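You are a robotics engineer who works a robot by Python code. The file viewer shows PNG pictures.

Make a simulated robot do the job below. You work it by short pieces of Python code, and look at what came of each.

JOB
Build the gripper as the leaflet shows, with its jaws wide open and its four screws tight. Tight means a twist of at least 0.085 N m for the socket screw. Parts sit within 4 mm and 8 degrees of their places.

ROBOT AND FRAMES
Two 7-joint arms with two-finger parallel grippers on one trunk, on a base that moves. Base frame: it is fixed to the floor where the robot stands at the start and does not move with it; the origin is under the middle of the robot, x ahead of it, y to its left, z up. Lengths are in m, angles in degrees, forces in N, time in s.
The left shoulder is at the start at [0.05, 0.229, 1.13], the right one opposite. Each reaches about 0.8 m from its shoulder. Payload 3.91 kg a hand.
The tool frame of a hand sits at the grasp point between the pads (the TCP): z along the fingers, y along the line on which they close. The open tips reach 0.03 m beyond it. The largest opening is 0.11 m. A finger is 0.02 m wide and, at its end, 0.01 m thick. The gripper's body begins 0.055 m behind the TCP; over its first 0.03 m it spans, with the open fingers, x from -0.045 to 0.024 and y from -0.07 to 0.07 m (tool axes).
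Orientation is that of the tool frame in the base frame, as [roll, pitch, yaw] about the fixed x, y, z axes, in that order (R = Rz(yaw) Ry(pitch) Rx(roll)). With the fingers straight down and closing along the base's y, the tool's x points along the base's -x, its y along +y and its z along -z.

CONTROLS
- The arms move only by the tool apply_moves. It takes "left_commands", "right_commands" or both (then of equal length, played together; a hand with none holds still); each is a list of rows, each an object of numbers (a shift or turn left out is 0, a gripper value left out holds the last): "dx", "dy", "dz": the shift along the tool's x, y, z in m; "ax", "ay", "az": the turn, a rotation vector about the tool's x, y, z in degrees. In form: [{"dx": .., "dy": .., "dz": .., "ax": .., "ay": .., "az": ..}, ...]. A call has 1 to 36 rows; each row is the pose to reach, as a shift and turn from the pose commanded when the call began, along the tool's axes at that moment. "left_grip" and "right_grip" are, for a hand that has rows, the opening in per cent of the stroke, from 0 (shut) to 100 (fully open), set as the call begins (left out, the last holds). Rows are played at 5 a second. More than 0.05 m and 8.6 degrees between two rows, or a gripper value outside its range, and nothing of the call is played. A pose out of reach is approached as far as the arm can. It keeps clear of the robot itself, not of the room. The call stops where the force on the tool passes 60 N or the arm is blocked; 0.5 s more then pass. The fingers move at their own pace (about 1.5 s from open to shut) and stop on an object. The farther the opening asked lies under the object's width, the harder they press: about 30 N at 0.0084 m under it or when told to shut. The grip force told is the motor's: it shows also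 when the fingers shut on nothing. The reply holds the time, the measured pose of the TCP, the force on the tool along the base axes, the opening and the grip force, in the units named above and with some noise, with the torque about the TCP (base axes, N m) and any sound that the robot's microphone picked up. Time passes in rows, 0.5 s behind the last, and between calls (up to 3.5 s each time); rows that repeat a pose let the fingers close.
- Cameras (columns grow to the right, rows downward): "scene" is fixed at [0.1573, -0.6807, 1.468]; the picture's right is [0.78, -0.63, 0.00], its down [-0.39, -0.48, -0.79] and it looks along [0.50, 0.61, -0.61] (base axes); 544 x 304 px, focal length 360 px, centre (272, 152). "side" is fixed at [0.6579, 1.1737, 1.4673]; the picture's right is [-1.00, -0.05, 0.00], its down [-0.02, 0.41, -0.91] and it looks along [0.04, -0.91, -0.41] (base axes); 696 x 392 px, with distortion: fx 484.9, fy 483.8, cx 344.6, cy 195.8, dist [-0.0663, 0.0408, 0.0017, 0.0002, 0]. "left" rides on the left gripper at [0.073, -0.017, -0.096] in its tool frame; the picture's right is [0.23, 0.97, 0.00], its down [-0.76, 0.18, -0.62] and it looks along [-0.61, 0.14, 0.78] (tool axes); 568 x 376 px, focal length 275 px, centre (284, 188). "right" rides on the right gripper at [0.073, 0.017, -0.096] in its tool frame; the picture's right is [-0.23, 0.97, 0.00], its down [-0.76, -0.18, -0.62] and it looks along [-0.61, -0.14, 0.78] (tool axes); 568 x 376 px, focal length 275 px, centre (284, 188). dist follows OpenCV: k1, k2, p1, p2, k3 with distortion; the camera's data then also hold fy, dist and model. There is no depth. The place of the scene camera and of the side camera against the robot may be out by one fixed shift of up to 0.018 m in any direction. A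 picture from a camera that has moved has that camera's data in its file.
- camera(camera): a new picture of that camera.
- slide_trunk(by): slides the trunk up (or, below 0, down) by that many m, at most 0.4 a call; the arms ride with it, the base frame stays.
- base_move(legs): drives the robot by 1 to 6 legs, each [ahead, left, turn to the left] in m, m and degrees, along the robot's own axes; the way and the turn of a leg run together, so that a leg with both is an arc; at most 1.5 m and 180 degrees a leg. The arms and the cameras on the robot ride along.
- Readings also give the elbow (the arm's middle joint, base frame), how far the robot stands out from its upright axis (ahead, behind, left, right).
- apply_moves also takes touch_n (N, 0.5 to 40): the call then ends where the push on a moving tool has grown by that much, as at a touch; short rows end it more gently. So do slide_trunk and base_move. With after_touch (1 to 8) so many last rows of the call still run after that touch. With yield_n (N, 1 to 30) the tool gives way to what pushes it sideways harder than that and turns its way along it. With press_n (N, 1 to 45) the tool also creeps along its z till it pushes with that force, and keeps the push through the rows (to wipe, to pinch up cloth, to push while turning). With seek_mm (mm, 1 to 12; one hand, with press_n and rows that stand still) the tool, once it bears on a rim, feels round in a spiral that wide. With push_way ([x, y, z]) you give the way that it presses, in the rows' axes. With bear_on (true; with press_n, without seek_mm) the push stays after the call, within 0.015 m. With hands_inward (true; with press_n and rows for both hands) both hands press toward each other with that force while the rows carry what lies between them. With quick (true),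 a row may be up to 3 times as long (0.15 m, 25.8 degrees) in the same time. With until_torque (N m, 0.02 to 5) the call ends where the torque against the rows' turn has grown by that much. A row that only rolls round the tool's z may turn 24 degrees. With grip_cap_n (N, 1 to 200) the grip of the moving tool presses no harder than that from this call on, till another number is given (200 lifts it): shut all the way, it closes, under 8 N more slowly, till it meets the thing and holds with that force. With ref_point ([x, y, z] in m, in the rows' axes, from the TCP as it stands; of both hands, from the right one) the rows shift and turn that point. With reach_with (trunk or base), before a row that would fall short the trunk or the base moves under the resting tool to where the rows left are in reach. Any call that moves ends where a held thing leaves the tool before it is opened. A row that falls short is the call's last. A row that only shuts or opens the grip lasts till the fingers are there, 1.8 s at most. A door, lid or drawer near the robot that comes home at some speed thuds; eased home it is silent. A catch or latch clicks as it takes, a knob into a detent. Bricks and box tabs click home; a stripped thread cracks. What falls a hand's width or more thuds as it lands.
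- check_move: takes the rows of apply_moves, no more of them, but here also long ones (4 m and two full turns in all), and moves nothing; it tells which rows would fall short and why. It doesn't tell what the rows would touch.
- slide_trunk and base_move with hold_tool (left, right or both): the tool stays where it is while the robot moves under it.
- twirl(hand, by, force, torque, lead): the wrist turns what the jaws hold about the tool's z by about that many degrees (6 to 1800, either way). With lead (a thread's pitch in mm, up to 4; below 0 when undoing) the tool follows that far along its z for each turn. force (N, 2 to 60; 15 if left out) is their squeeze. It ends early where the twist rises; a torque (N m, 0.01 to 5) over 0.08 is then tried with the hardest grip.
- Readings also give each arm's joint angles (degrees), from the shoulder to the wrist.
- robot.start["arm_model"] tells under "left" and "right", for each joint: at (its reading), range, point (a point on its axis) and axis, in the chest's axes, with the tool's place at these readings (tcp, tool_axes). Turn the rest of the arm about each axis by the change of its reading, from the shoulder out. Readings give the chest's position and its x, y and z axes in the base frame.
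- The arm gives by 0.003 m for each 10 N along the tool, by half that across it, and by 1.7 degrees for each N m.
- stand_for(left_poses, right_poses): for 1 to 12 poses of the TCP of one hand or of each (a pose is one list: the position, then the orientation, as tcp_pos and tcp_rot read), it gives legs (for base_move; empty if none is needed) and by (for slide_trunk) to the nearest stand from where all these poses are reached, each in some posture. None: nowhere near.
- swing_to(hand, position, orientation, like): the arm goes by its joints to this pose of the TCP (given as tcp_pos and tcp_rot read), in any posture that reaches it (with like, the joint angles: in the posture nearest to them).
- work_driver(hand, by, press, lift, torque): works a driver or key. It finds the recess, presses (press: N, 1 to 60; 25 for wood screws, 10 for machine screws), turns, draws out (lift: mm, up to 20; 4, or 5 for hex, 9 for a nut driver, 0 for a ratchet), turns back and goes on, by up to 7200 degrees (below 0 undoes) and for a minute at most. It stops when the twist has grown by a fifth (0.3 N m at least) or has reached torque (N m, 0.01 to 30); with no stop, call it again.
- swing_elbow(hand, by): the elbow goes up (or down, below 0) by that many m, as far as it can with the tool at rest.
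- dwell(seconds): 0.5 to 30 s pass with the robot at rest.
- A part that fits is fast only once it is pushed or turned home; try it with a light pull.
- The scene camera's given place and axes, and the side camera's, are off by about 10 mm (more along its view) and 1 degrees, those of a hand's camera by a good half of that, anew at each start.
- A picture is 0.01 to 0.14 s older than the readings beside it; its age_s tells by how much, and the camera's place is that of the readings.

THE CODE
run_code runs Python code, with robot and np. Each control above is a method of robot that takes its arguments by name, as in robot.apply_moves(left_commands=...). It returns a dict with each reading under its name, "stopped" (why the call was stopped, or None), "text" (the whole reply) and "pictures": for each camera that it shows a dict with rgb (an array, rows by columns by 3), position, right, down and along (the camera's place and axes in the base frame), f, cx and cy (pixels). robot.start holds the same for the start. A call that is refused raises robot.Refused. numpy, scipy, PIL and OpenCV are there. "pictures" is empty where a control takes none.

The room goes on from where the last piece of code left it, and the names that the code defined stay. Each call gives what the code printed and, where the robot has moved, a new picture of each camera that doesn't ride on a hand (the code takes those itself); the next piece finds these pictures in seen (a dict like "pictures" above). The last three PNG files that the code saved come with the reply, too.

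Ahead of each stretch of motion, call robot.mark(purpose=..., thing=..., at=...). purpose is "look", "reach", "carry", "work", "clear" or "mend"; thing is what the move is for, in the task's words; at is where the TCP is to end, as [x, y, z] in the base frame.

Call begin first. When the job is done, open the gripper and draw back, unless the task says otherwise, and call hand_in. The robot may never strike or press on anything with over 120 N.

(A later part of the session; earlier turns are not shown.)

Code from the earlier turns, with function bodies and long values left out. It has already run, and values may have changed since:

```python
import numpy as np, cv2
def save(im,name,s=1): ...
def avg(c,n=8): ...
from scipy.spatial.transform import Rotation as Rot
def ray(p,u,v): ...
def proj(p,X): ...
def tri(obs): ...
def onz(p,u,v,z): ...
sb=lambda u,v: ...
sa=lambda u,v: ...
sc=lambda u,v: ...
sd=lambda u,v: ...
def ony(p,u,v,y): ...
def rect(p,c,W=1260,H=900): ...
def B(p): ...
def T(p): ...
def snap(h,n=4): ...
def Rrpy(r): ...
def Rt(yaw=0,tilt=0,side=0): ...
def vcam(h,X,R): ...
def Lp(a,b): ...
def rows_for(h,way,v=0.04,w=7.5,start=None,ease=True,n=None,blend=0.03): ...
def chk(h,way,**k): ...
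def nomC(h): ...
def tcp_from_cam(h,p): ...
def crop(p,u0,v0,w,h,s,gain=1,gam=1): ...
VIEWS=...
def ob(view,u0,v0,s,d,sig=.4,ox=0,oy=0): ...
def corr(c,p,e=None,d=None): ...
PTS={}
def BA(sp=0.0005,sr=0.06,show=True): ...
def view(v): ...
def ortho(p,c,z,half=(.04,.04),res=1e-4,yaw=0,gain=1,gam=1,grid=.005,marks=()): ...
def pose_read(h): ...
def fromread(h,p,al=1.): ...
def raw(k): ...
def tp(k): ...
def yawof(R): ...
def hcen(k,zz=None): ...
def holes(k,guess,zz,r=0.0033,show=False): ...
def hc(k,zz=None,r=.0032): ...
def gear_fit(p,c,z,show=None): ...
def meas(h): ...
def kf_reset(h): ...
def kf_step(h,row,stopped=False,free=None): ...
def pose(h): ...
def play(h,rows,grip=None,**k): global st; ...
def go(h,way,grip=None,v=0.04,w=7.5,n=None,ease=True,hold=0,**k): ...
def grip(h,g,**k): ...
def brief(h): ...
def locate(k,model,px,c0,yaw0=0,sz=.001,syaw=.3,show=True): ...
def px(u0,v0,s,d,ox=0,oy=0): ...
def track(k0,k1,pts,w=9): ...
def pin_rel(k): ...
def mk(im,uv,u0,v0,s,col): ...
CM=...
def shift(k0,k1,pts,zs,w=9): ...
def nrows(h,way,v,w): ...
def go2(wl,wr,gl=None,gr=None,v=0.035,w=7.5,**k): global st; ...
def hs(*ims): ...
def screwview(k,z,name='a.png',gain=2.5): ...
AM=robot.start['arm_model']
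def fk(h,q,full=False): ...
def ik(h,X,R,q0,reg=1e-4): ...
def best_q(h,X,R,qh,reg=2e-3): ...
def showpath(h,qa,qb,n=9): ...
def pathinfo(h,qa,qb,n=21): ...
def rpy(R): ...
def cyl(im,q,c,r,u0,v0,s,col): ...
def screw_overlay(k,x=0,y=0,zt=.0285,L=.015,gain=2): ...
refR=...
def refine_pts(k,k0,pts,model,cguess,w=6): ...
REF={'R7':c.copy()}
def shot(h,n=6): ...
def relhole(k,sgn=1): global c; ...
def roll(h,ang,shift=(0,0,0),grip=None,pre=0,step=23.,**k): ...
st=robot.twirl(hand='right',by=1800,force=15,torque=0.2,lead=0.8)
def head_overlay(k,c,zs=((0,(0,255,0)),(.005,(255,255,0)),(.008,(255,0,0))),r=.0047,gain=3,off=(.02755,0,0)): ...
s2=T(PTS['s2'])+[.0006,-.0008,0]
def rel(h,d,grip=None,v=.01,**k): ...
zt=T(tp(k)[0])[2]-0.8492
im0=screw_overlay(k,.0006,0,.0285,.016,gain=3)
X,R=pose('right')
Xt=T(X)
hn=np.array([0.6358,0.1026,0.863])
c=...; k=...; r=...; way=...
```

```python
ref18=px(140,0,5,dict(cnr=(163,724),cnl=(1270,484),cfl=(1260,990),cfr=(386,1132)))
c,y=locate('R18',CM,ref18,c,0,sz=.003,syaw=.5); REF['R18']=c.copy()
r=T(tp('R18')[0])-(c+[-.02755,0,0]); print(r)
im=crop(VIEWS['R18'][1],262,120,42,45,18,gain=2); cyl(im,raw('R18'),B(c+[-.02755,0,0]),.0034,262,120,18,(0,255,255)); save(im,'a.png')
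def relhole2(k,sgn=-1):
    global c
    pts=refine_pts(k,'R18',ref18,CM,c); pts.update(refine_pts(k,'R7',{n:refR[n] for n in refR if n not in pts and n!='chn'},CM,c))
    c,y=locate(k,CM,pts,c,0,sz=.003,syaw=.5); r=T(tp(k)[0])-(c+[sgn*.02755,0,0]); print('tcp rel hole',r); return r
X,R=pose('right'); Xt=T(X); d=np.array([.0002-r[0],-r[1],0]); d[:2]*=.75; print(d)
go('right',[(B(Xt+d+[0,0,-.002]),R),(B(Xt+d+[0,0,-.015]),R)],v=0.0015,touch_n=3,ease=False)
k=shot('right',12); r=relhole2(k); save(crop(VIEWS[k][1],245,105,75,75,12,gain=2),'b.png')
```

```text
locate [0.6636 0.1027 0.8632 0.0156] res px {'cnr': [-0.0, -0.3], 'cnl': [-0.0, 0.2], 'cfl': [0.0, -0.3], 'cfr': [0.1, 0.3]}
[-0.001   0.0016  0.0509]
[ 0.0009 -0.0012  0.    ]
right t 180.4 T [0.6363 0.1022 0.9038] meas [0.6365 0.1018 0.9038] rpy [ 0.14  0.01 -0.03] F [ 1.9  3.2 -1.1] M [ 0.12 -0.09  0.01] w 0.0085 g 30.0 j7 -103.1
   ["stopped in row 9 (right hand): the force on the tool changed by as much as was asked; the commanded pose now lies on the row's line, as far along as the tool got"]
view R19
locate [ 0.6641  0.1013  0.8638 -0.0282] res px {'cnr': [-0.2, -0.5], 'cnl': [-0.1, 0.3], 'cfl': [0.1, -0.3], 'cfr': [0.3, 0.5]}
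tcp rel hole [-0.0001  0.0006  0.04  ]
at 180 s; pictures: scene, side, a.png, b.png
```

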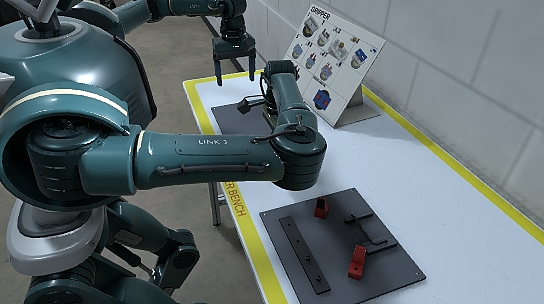

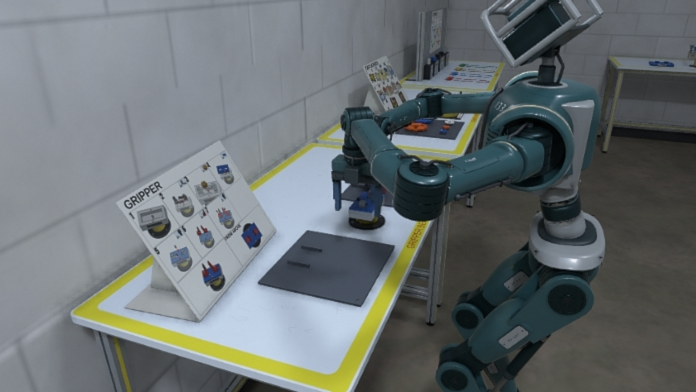

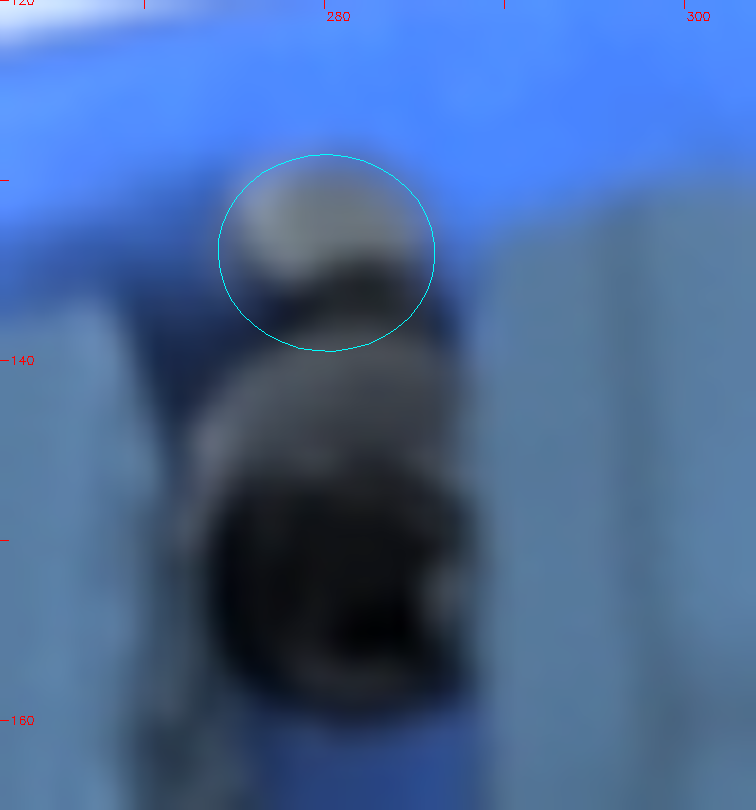

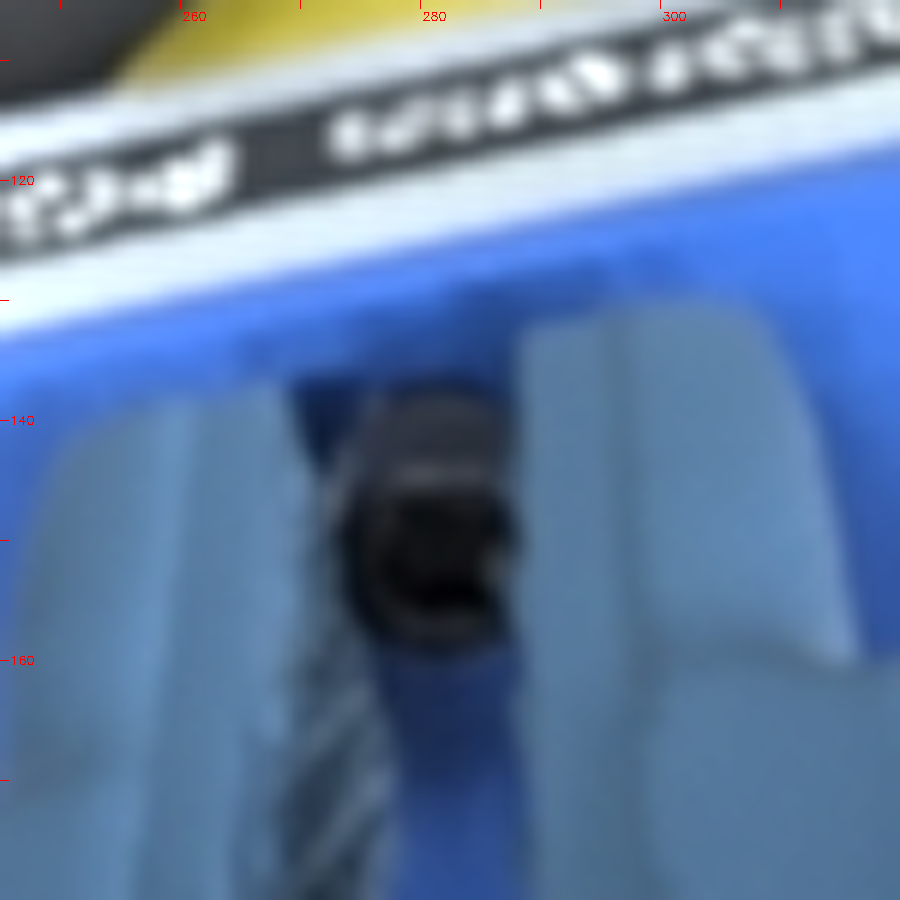

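```python
robot.mark(purpose='work',thing='the second screw',at=list(B([0.6365,0.102,0.899])))
def stroke(h,ang,shift=(0,0,0),close=False,tq=0.08,press=3):
    X,R=pose(h); d=R.T@B(shift); n=int(np.ceil(ang/23.)); base=dict(dx=float(d[0]),dy=float(d[1]))
    rows=[dict(base)]*(2 if close else 1)+[dict(base,az=float(ang*(i+1)/n)) for i in range(n)]
    return play(h,rows,0 if close else None,press_n=press,until_torque=tq)
stroke('right',230,(.0003,.0005,0))
k=shot('right',8); save(crop(VIEWS[k][1],140,0,300,240,4,gain=1.3),'a.png')
```

```text
right t 183.4 T [0.634  0.1037 0.9026] meas [0.634  0.1037 0.9026] rpy [  0.2   -0.19 130.09] F [-5.   3.  -0.2] M [0.1  0.09 0.01] w 0.0085 g 30.5 j7 124.9
view R20
at 183 s; pictures: scene, side, a.png
```

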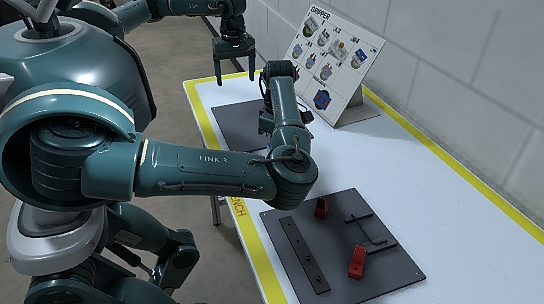

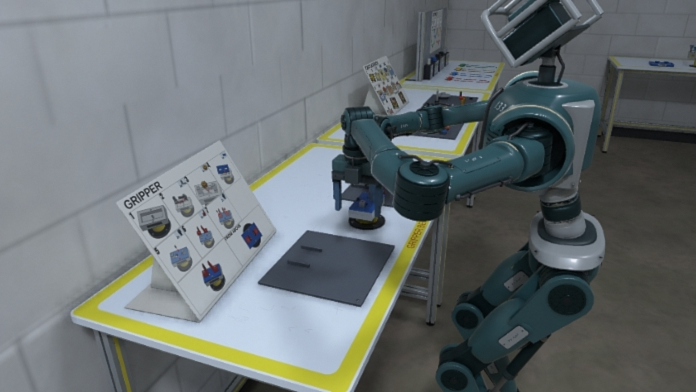

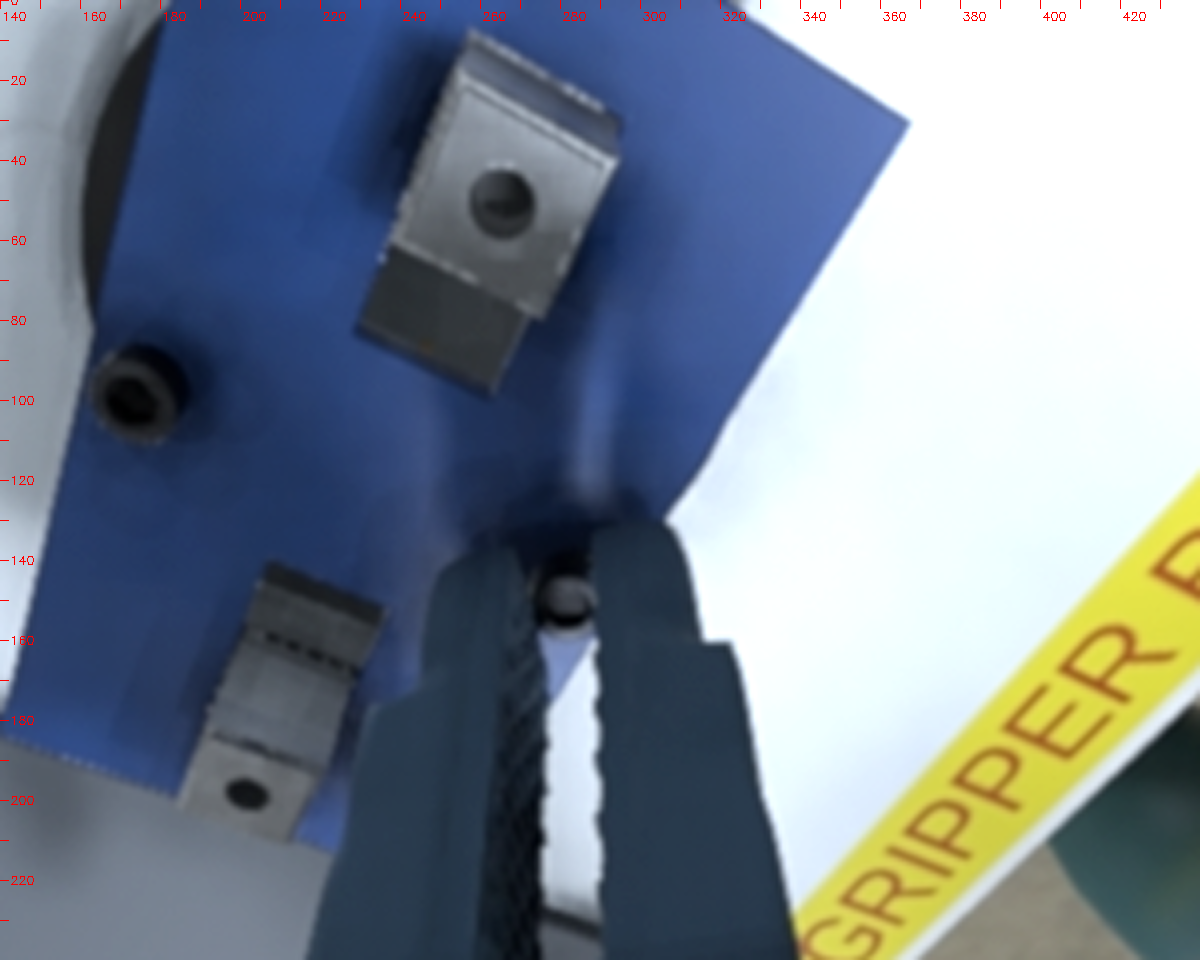

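```python
for i in range(3):
    roll('right',-230,(-.0003,.0001,0) if i==0 else (0,0,0),grip=15,pre=1)
    k=shot('right',6); r=relhole2(k)
    if abs(r[0])>.0016 or abs(r[1]-.0005)>.0016 or r[2]<.0345: print('check'); break
    stroke('right',230,close=True)
    if st['stopped']: break
save(head_overlay(k,c,off=(-.02755,0,0),zs=((0,(0,255,0)),(.006,(255,255,0)),(.009,(255,0,0)))),'a.png')
```

```text
right t 186.9 T [0.6343 0.1026 0.9031] meas [0.6344 0.1023 0.9033] rpy [0.09 0.11 0.08] F [-0.3  0.2  0.3] M [-0.02  0.02 -0.01] w 0.0165 g 0.0 j7 -102.9
view R21
locate [0.6627 0.1027 0.8633 0.1306] res px {'cnr': [0.5, -0.2], 'cnl': [0.1, 0.1], 'cfl': [0.3, -0.3], 's1fl': [-1.0, 0.5]}
tcp rel hole [-0.0007 -0.0003  0.0399]
right t 191.1 T [0.6344 0.1029 0.9022] meas [0.6344 0.1029 0.9022] rpy [  0.27  -0.22 129.75] F [-2.2  0.2  1. ] M [-0.02  0.03 -0.01] w 0.0078 g 30.3 j7 125.5
right t 194.0 T [0.6353 0.1029 0.9017] meas [0.6355 0.103  0.9016] rpy [ 0.09 -0.23  0.3 ] F [-0.6  0.4  0.4] M [ 0.02 -0.03  0.01] w 0.0166 g 0.1 j7 -103.0
view R22
locate [0.6637 0.1026 0.8635 0.0871] res px {'cnr': [-0.2, -0.0], 'cnl': [0.1, 0.3], 'cfl': [0.1, -0.4]}
tcp rel hole [-0.0007  0.0003  0.0381]
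right t 198.1 T [0.6339 0.1039 0.9014] meas [0.6338 0.1039 0.9014] rpy [  0.16  -0.21 129.61] F [-3.4  0.4  1.7] M [ 0.04  0.08 -0.02] w 0.0077 g 30.0 j7 126.1
right t 201.4 T [0.6359 0.1024 0.9018] meas [0.6364 0.102  0.9019] rpy [-0.08 -0.3   0.42] F [ 0.2 -0.3 -0.1] M [ 0.02 -0.03  0.  ] w 0.0166 g 0.0 j7 -103.1
view R23
locate [0.6642 0.1022 0.8639 0.1367] res px {'cnr': [-0.1, -0.1], 'cnl': [-0.0, 0.3], 'cfl': [0.2, -0.3]}
tcp rel hole [-0.0003 -0.      0.0379]
right t 205.2 T [0.6339 0.1041 0.9005] meas [0.6338 0.1041 0.9005] rpy [  0.36  -0.21 129.73] F [-4.9  2.3  2.1] M [0.04 0.18 0.  ] w 0.0077 g 29.7 j7 126.1
at 205 s; pictures: scene, side, a.png
```

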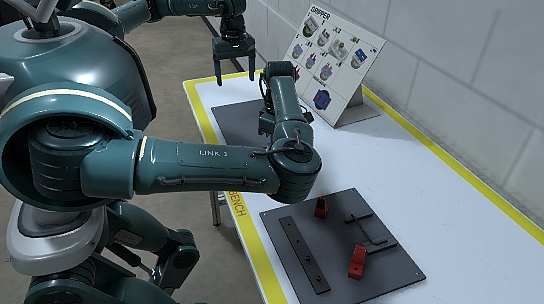

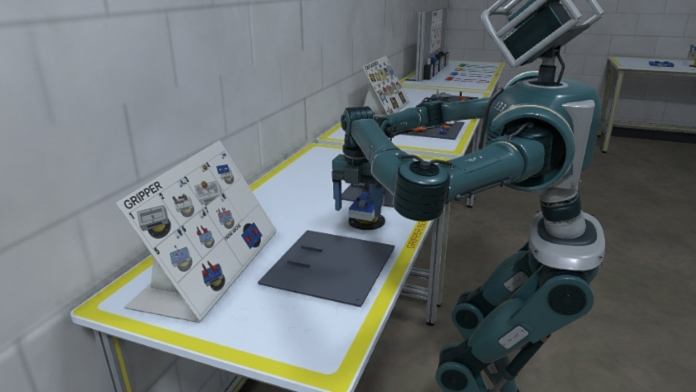

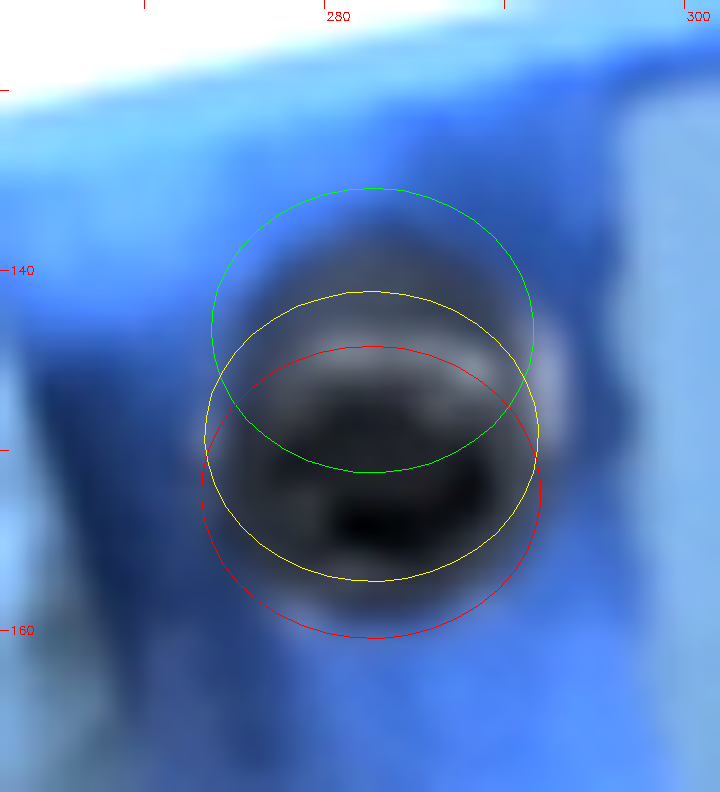

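```python
for i in range(4):
    roll('right',-230,(-.0003,.0002,-.0011) if i==0 else (0,0,0),grip=15,pre=1)
    k=shot('right',6); r=relhole2(k)
    if abs(r[0])>.0016 or abs(r[1]-.0005)>.0016 or r[2]<.0338: print('check'); break
    stroke('right',230,close=True,tq=0.07)
    if st['stopped']: break
save(head_overlay(k,c,off=(-.02755,0,0),zs=((0,(0,255,0)),(.006,(255,255,0)),(.009,(255,0,0)))),'a.png')
```

```text
right t 208.7 T [0.6356 0.1028 0.8992] meas [0.6361 0.1025 0.8992] rpy [ 0.01 -0.    0.35] F [ 0.   0.5 -0.2] M [ 0.   -0.01  0.01] w 0.0167 g 0.1 j7 -103.2
view R24
locate [0.6635 0.1021 0.8637 0.1387] res px {'cnr': [-0.1, -0.1], 'cnl': [0.0, 0.3], 'cfl': [0.2, -0.3]}
tcp rel hole [-0.      0.0005  0.0355]
right t 212.7 T [0.633  0.1032 0.8976] meas [0.6329 0.1032 0.8976] rpy [ -0.02  -0.08 129.83] F [-3.7  0.5  3.4] M [ 0.06  0.09 -0.02] w 0.0084 g 30.3 j7 126.2
right t 216.0 T [0.6344 0.1024 0.8976] meas [0.6348 0.1023 0.8976] rpy [-0.04 -0.02 -0.05] F [-0.3  0.4 -1.3] M [ 0.01 -0.02 -0.04] w 0.0164 g 0.0 j7 -102.9
view R25
locate [ 0.6626  0.1022  0.8638 -0.2264] res px {'cnr': [-0.1, 0.1], 'cnl': [0.1, 0.2], 'cfl': [0.0, -0.4]}
tcp rel hole [-0.0004  0.0001  0.0338]
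right t 220.0 T [0.6342 0.1036 0.897 ] meas [0.6342 0.1036 0.897 ] rpy [ -0.12  -0.08 129.88] F [-2.9  1.9  2.5] M [0.04 0.11 0.  ] w 0.0084 g 29.5 j7 126.3
right t 223.1 T [0.635  0.102  0.8967] meas [0.6352 0.1016 0.8966] rpy [ 0.1  -0.07 -0.02] F [-0.3 -0.1 -0.1] M [ 0.   -0.01  0.02] w 0.0169 g 0.1 j7 -103.0
view R26
locate [0.6629 0.1021 0.8633 0.1612] res px {'cnr': [-0.1, 0.0], 'cnl': [0.1, 0.3], 'cfl': [-0.0, -0.4]}
tcp rel hole [-0.0002 -0.0004  0.0333]
check
at 223 s; pictures: scene, side, a.png
```

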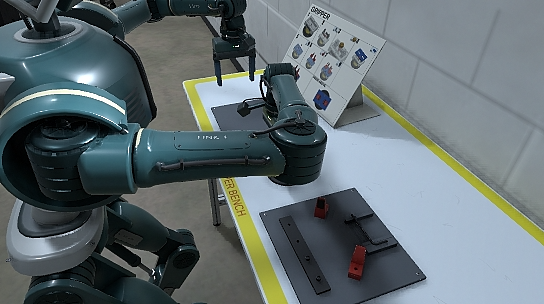

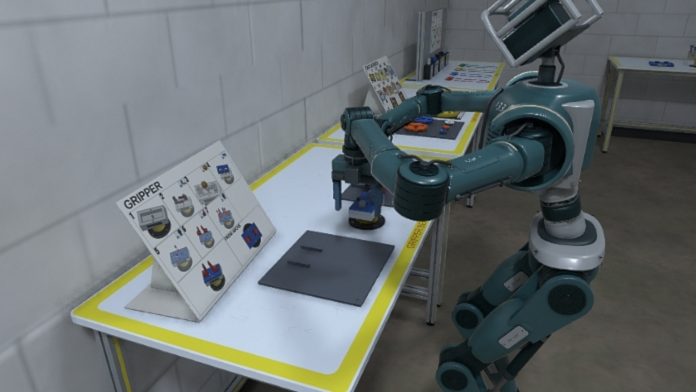

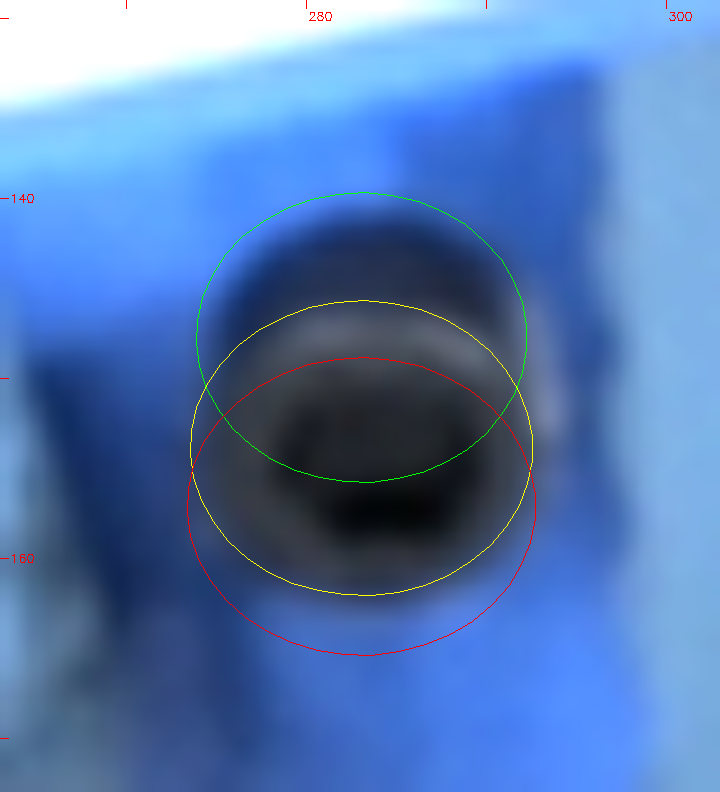

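```python
X,R=pose('right'); d=R.T@B([0,.0004,.001]); base=dict(dx=float(d[0]),dy=float(d[1]),dz=float(d[2]))
play('right',[base,base],grip=None)
rows=[dict(dx=0.)]*2+[dict(az=float(23*(i+1)),dz=float(.0005*(i+1)/10)) for i in range(10)]
play('right',rows,0,until_torque=0.07)
print(st['text'].split('\n')[-1])
k=shot('right',12); save(crop(VIEWS[k][1],140,0,300,240,5,gain=1.6),'a.png')
```

```text
right t 223.5 T [0.6352 0.1027 0.8974] meas [0.6355 0.103  0.8972] rpy [ 0.04 -0.09 -0.01] F [-0.3  0.5  0.3] M [-0.    0.01  0.01] w 0.0169 g 0.0 j7 -102.8
right t 225.6 T [0.6354 0.1023 0.8977] meas [0.6354 0.1023 0.8977] rpy [ -0.39  -0.1  -51.57] F [-1.1 -0.5  3. ] M [-0.01 -0.   -0.01] w 0.0089 g 29.9 j7 -51.6
   ['stopped in row 5 (right hand): the torque grew by the amount asked; the commanded pose is now the measured one']
stopped in row 5 (right hand): the torque grew by the amount asked; the commanded pose is now the measured one
view R27
at 226 s; pictures: scene, side, a.png
```

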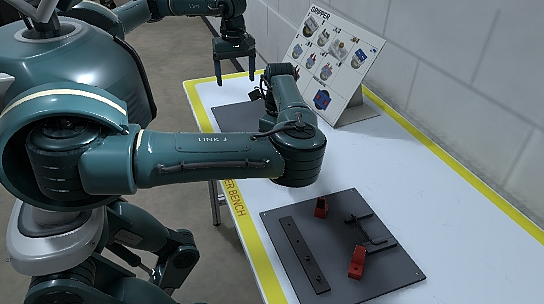

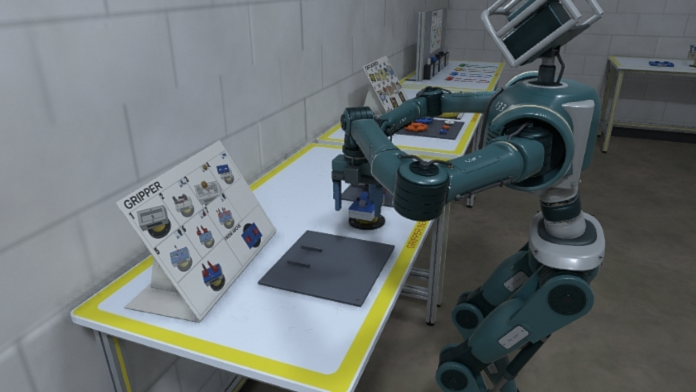

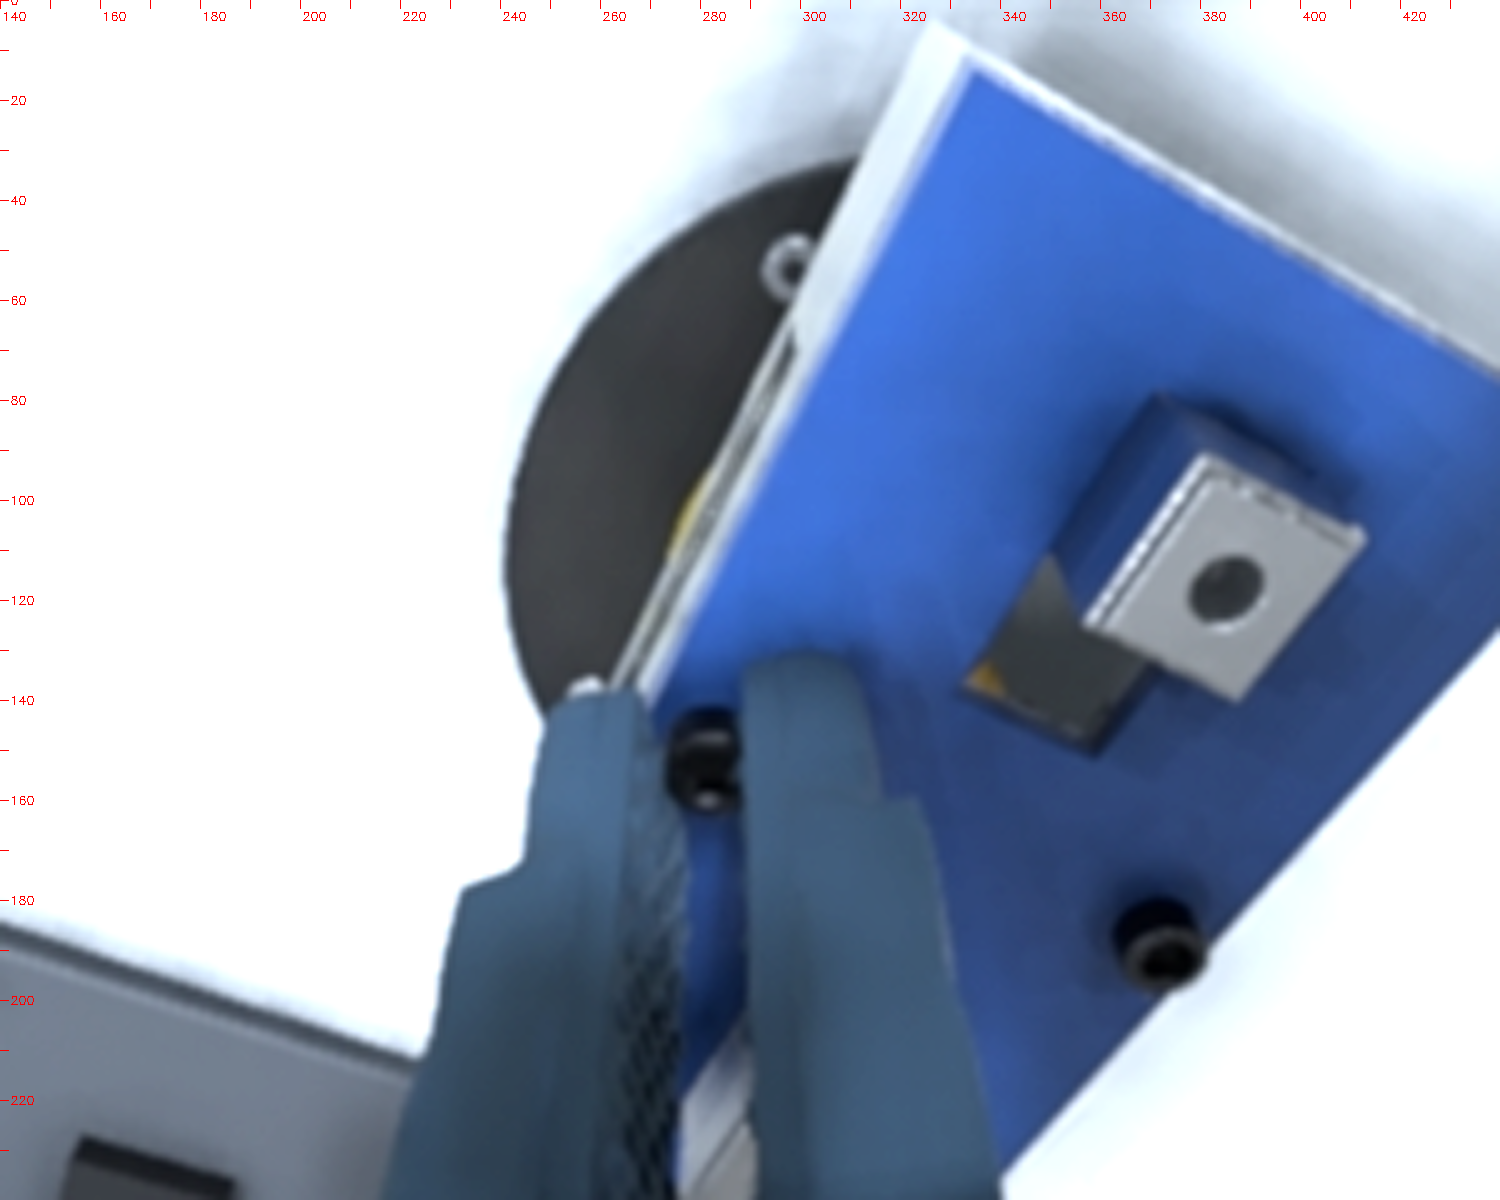

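```python
print(brief('right'),brief('left'))
print(st.keys())
```

```text
right t 225.6 T [0.6354 0.1023 0.8977] meas [0.6354 0.1023 0.8977] rpy [ -0.39  -0.1  -51.57] F [-1.1 -0.5  3. ] M [-0.01 -0.   -0.01] w 0.0089 g 29.9 j7 -51.6
   ['stopped in row 5 (right hand): the torque grew by the amount asked; the commanded pose is now the measured one']
left t 225.6 T [0.5998 0.3598 0.9893] meas [0.5998 0.3596 0.9887] rpy [-0.03  0.01 89.97] F [ 0.3 -0.6  0. ] M [ 0.02 -0.02  0.  ] w 0.0863 g 0.1 j7 -36.1
   ['stopped in row 5 (right hand): the torque grew by the amount asked; the commanded pose is now the measured one']
None None
dict_keys(['stopped', 'text', 'clock', 'left_tcp_pos', 'left_tcp_rot', 'left_wrist_force', 'left_ft_torque', 'left_width', 'left_gripper_force', 'left_joint angles', 'left_elbow', 'right_tcp_pos', 'right_tcp_rot', 'right_wrist_force', 'right_ft_torque', 'right_width', 'right_gripper_force', 'right_joint angles', 'right_elbow', "right joints allow a turn about the tool's z of", 'trunk travel left (down, up)', 'robot x, y, heading', 'stands out', 'chest position', 'chest axes', 'stopped in row 5 (right hand)', 'pictures'])
at 226 s; pictures: none, as the robot has not moved
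```

```python
S=avg('scene',8); D=avg('side',8)
save(S['rgb'],'a.png',2); save(D['rgb'],'b.png',2)
k=shot('right'); save(VIEWS[k][1]['rgb'],'c.png',2)
print(st['text'])
```

```text
view R28
clock: 225.6
left_tcp_pos: [0.6817, 0.154, 0.9878]
left_tcp_rot: [-179.9, 0.1, -108.2]
left_wrist_force: [0.1, -0.7, 0.0]
left_ft_torque: [0.01, -0.02, 0.0]
left_width: 0.0863
left_gripper_force: 0.1
left_joint angles: [86.8, 62.6, -78.6, 116.1, -87.7, 98.3, -36.1]
left_elbow: [0.57, 0.4306, 1.1361]
right_tcp_pos: [0.6347, -0.1014, 0.898]
right_tcp_rot: [-179.6, 0.1, 110.2]
right_wrist_force: [-1.2, -0.1, 3.0]
right_ft_torque: [-0.01, 0.0, -0.01]
right_width: 0.0089
right_gripper_force: 29.9
right_joint angles: [83.3, 12.4, -91.2, 89.4, -96.4, 87.6, -51.6]
right_elbow: [0.4644, -0.3465, 1.1068]
right joints allow a turn about the tool's z of: [230.0, -120.0]
trunk travel left (down, up): [-0.36, 0.143]
robot x, y, heading: [0.2153, 0.0271, -18.6]
stands out: [0.499, 0.295, 0.56, 0.33]
chest position: [0.2159, 0.0283, 1.1384]
chest axes: [[0.9482, -0.3176, 0.0001], [0.3176, 0.9482, 0.0], [-0.0001, 0.0, 1.0]]
stopped in row 5 (right hand): the torque grew by the amount asked; the commanded pose is now the measured one
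at 226 s; pictures: a.png, b.png, c.png
```

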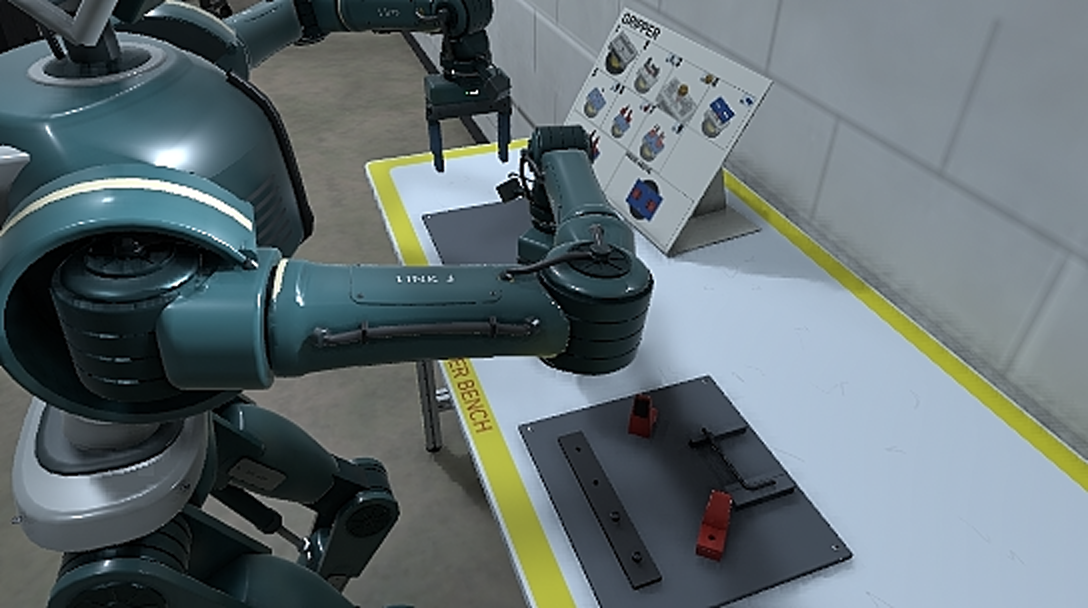

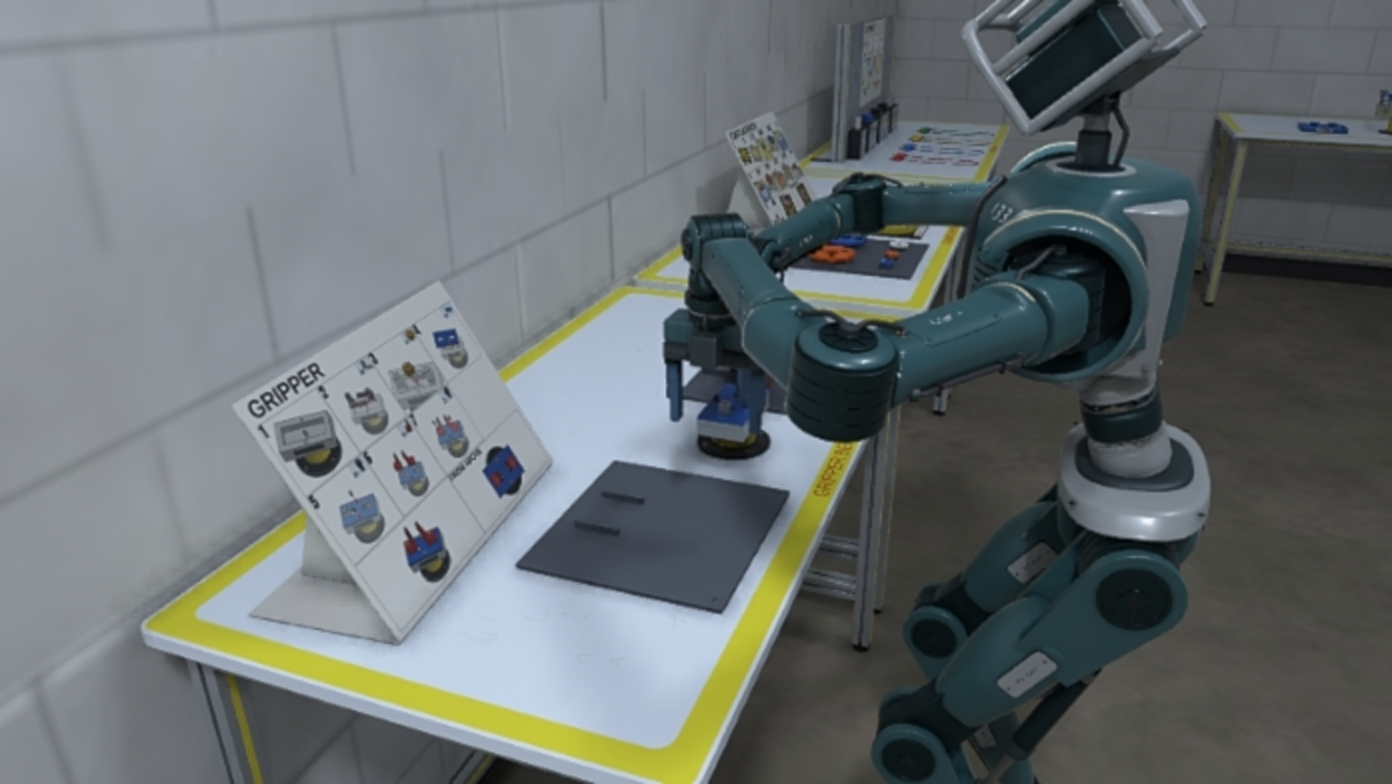

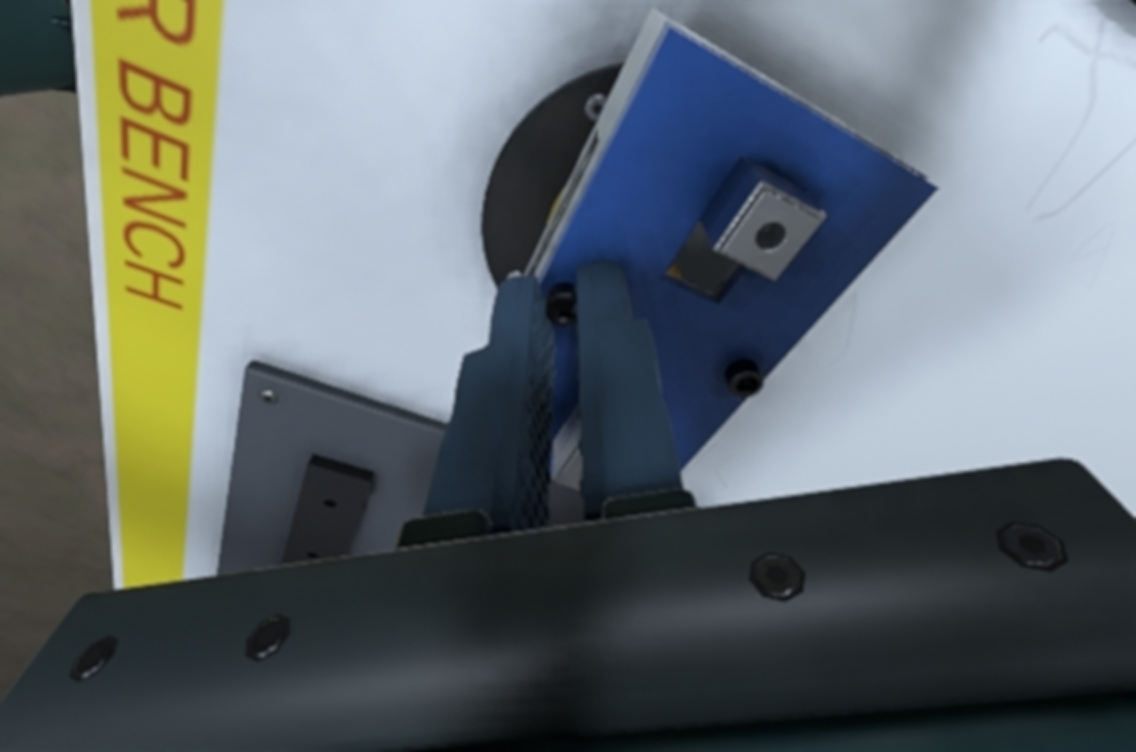

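```python
print(AM['left']['range']); print(AM['right']['range'])
qr0=np.array(st['right_joint angles']); ql0=np.array(st['left_joint angles'])
def track(h,way,q0,v=0.02,w=5):
    "follow a way with minimal joint change; returns joint path and errors"
    X0,R0=fk(h,q0); q=q0.copy(); Q=[];E=[]
    for r in rows_for(h,way,v=v,w=w,start=(X0,R0),ease=False):
        X=X0+R0@np.array([r['dx'],r['dy'],r['dz']]); R=R0@Rot.from_rotvec(np.radians([r['ax'],r['ay'],r['az']])).as_matrix()
        q,e=best_q(h,X,R,q); Q.append(q);E.append(e)
    return np.array(Q),np.array(E)
Q,E=track('right',[(B([.64,.09,.94]),Rt(-55)),(B([.737,-.14,.94]),Rt(-90)),(B([.737,-.14,.842]),Rt(-90))],qr0)
print(Q[-1].round(0),E.max()); qk=Q[-1]
for (u,v,z) in [(.72,.0,.95),(.75,0.0,.95),(.72,.05,.98),(.70,0.,.98)]:
  for psi in (0,30,50):
    Rr=Rt(psi,90); Xk=B([u,v,z]); Xr=Xk-Rr@np.array([0,0,.022])
    Q,E=track('right',[(B([.737,-.14,.90]),Rt(-90)),(Xr,Rr)],qk,v=.04,w=8)
    Ql,El=track('left',[(Xk+[0,0,.07],Rt(psi+90))],ql0,v=.04,w=8)
    print((u,v,z),psi,'R',Q[-1].round(0),round(E.max(),2),'L',Ql[-1].round(0),round(El.max(),2))
```

```text
[[-66.0, 170.0], [-23.0, 147.0], [-147.0, 147.0], [2.0, 144.0], [-164.0, 164.0], [-115.0, 115.0], [-172.0, 172.0]]
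[[-66.0, 170.0], [-23.0, 147.0], [-147.0, 147.0], [2.0, 144.0], [-164.0, 164.0], [-115.0, 115.0], [-172.0, 172.0]]
[ 78.  38. -90.  77. -97.  80. -51.] 9.779042814938151e-11
(0.72, 0.0, 0.95) 0 R [ 109.   -0. -147.  117. -164.  101.  -28.] 2.27 L [ 95. -11. -83.  46. -91.  98. -32.] 0.0
(0.72, 0.0, 0.95) 30 R [ 120.    2. -147.  124. -164.   81.  -32.] 10.79 L [ 95. -11. -83.  46. -91.  98.  -2.] 0.0
(0.72, 0.0, 0.95) 50 R [  39.   54.  -62.  109. -135.   -6. -167.] 0.6 L [ 95. -11. -83.  46. -91.  98.  18.] 0.0
(0.75, 0.0, 0.95) 0 R [ 109.    1. -147.  112. -164.   95.  -30.] 2.53 L [ 96. -19. -83.  28. -92.  97. -43.] 0.0
(0.75, 0.0, 0.95) 30 R [ 120.    4. -147.  118. -164.   73.  -36.] 11.02 L [ 96. -19. -83.  28. -92.  97. -13.] 0.0
(0.75, 0.0, 0.95) 50 R [  48.   52.  -70.  102. -134.   -9. -164.] 0.36 L [ 96. -19. -83.  28. -92.  97.   7.] 0.0
(0.72, 0.05, 0.98) 0 R [ 112.   -5. -145.  116. -164.   99.  -29.] 0.0 L [ 97.  -2. -81.  57. -89. 101. -30.] 0.0
(0.72, 0.05, 0.98) 30 R [ 125.   -6. -147.  123. -164.   81.  -26.] 8.28 L [ 97.  -1. -81.  57. -88. 101.  -0.] 0.0
(0.72, 0.05, 0.98) 50 R [  33.   43.  -50.  112. -136.    9. -172.] 1.14 L [ 98.  -1. -82.  57. -88. 101.  20.] 0.0
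(0.7, 0.0, 0.98) 0 R [ 114.    0. -147.  124. -164.  103.  -27.] 1.34 L [ 98.  -9. -81.  52. -88. 101. -27.] 0.0
(0.7, 0.0, 0.98) 30 R [ 126.    1. -147.  130. -164.   84.  -29.] 9.91 L [ 98.  -9. -81.  52. -88. 101.   3.] 0.0
(0.7, 0.0, 0.98) 50 R [  34.   55.  -53.  116. -134.    1. -167.] 0.33 L [ 98.  -9. -82.  52. -88. 100.  23.] 0.0
at 226 s; pictures: none, as the robot has not moved
```

```python
import time
LO,HI=np.array(AM['right']['range']).T
def handR(az,el,ro):
    "key tip direction: azimuth az (table frame, 0=+u, 90=+v), el below horizontal; ro: roll about it; returns right tool orientation"
    R=Rt(az-180)            # tool +x along azimuth az
    R=R@Rot.from_euler('y',-el,degrees=True).as_matrix()
    return R@Rot.from_euler('x',ro,degrees=True).as_matrix()
def leftR(Rr,s):
    z=Rr[:,0]; x=s*Rr[:,1]; return np.stack([x,np.cross(z,x),z],1)
print(T(handR(-45,30,0)[:,0]),T(handR(-45,30,0)[:,2]))
def quick(h,q0,X,R,n=6):
    X0,R0=fk(h,q0); q=q0.copy(); rv=Rot.from_matrix(R0.T@R).as_rotvec(); mm=1e9; em=0
    for f in np.linspace(0,1,n+1)[1:]:
        for it in range(4):
            x,r=fk(h,q); Xt=X0+(X-X0)*f; Rt_=R0@Rot.from_rotvec(rv*f).as_matrix()
            e=np.r_[(Xt-x)*5,Rot.from_matrix(Rt_@r.T).as_rotvec()]
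            J=jac(h,q); q=q+np.degrees(J.T@np.linalg.solve(J@J.T+1e-4*np.eye(6),e))
        mm=min(mm,(q-LO).min(),(HI-q).min()); em=max(em,np.linalg.norm(e))
    return q,mm,em
def jac(h,q):
    m=AM[h]; Rm=np.eye(3); t=np.zeros(3); P=[];A=[]
    for i in range(7):
        a=np.array(m['axis'][i],float); a/=np.linalg.norm(a); p=np.array(m['point'][i])
        P.append(Rm@p+t); A.append(Rm@a)
        Ri=Rot.from_rotvec(a*np.radians(q[i]-m['at'][i])).as_matrix(); t=Rm@(p-Ri@p)+t; Rm=Rm@Ri
    X=Rm@np.array(m['tcp'])+t; C=np.array(st['chest axes']).T
    P=np.array(P);A=np.array(A)
    return np.vstack([5*C@np.cross(A,X-P).T,C@A.T])
t0=time.time(); res=[]
Xk=B([.68,.05,1.0])
for az in range(-180,180,30):
  for el in (0,25,45,65,89):
    for ro in (-60,-30,0,30,60):
      Rr=handR(az,el,ro)
      if T(Rr[:,2])[2]>0.1: continue
      q,m1,e1=quick('right',qk,Xk-Rr[:,2]*.022,Rr)
      if m1<8 or e1>.02: continue
      for s in (1,-1):
        Rl=leftR(Rr,s); q2,m2,e2=quick('left',ql0,Xk-Rl[:,2]*.065,Rl)
        if m2<8 or e2>.02: continue
        res.append((max(abs(q-qk).max(),abs(q2-ql0).max()),abs(q-qk).sum()+abs(q2-ql0).sum(),az,el,ro,s,round(m1),round(m2),q.round(0),q2.round(0)))
print(time.time()-t0,len(res))
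for r in sorted(res,key=lambda r:r[1])[:25]: print(round(r[0]),round(r[1]),*r[2:])
```

```text
[ 0.6124 -0.6124 -0.5   ] [-0.3536  0.3536 -0.866 ]
11.728175401687622 34
134 331 -30 45 30 1 14 19 [ 80.  34. -75.  79. -52.  77.  83.] [  91.   26.  -83.  121. -126.   78.  -52.]
109 335 0 45 60 1 10 14 [ 72.  34. -71.  73. -39.  79.  58.] [ 100.    8.  -91.  112. -124.   97.  -48.]
98 361 0 25 60 1 19 9 [ 72.  39. -71.  84. -47.  69.  47.] [ 101.    3. -103.  120. -145.  105.  -34.]
156 363 -60 45 0 1 10 22 [ 84.  29. -77.  73. -55.  86. 105.] [  82.   36.  -73.  114. -105.   61.  -70.]
106 387 0 25 30 1 16 8 [ 85.  25. -76.  71. -60.  92.  56.] [  97.    4. -101.  120. -148.  107.   -7.]
87 388 -120 25 30 -1 26 17 [ 105.   27. -100.  118. -118.   78. -138.] [ 77.  19. -69.  58. -45.  88. -21.]
52 391 -120 45 60 -1 15 18 [ 111.    9. -121.  123. -145.   97.  -91.] [ 84.  18. -69.  65. -61.  90. -40.]
67 393 -120 45 30 -1 16 17 [ 106.   35. -108.  128. -140.   64. -118.] [ 85.  18. -71.  65. -59.  89. -10.]
166 409 -60 25 0 1 17 15 [ 89.  26. -79.  79. -70.  90. 115.] [  72.   46.  -76.  123. -123.   35.  -64.]
104 426 -120 0 30 -1 17 18 [ 104.   14.  -97.  101. -104.   97. -155.] [ 67.  15. -66.  45. -28.  94. -34.]
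170 434 -60 45 30 1 22 21 [ 81.  47. -80. 104. -68.  49. 119.] [  84.   36.  -75.  114. -105.   60. -100.]
61 435 -120 25 60 -1 12 19 [ 112.    7. -117.  118. -132.   98. -112.] [ 76.  19. -66.  58. -47.  89. -51.]
132 442 -30 45 60 1 21 18 [ 69.  50. -75. 102. -50.  39.  81.] [  93.   26.  -85.  121. -126.   76.  -80.]
73 444 -90 25 60 -1 9 22 [ 116.   24. -125.  131. -155.   71. -124.] [ 69.  39. -66.  97. -61.  51. -20.]
133 447 -30 65 60 1 12 17 [ 64.  48. -71.  96. -35.  44.  82.] [  95.   17.  -79.  102. -103.   87.  -95.]
153 450 -60 65 30 1 13 19 [ 71.  48. -76.  98. -45.  45. 102.] [  91.   22.  -74.   98.  -94.   82. -103.]
183 459 -60 25 30 1 29 13 [ 86.  43. -80. 109. -90.  60. 132.] [  76.   47.  -81.  123. -124.   33.  -91.]
113 464 -90 45 30 -1 8 19 [ 108.   47. -112.  121. -118.   30. -164.] [ 82.  33. -72.  94. -73.  65.  28.]
162 469 -30 45 30 -1 14 20 [ 80.  34. -75.  79. -52.  77.  83.] [  87.   25.  -79.  121. -128.   81.  126.]
156 469 -60 45 0 -1 10 20 [ 84.  29. -77.  73. -55.  86. 105.] [  87.   37.  -79.  114. -103.   57.  111.]
162 482 0 45 60 -1 10 9 [ 72.  34. -71.  73. -39.  79.  58.] [  90.    8.  -82.  112. -132.  106.  126.]
170 485 -60 45 30 -1 22 21 [ 81.  47. -80. 104. -68.  49. 119.] [  85.   36.  -76.  114. -104.   59.   81.]
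153 495 -60 65 30 -1 13 18 [ 71.  48. -76.  98. -45.  45. 102.] [ 93.  23. -77.  98. -92.  79.  77.]
86 499 -120 65 0 -1 21 15 [ 107.   51. -120.  119. -130.    7. -137.] [ 93.  13. -76.  68. -71.  93.  29.]
190 501 -60 0 30 -1 31 24 [  87.   33.  -78.  113. -111.   81.  139.] [ 67.  50. -91. 120. -58. -15.   6.]
at 226 s; pictures: none, as the robot has not moved
```

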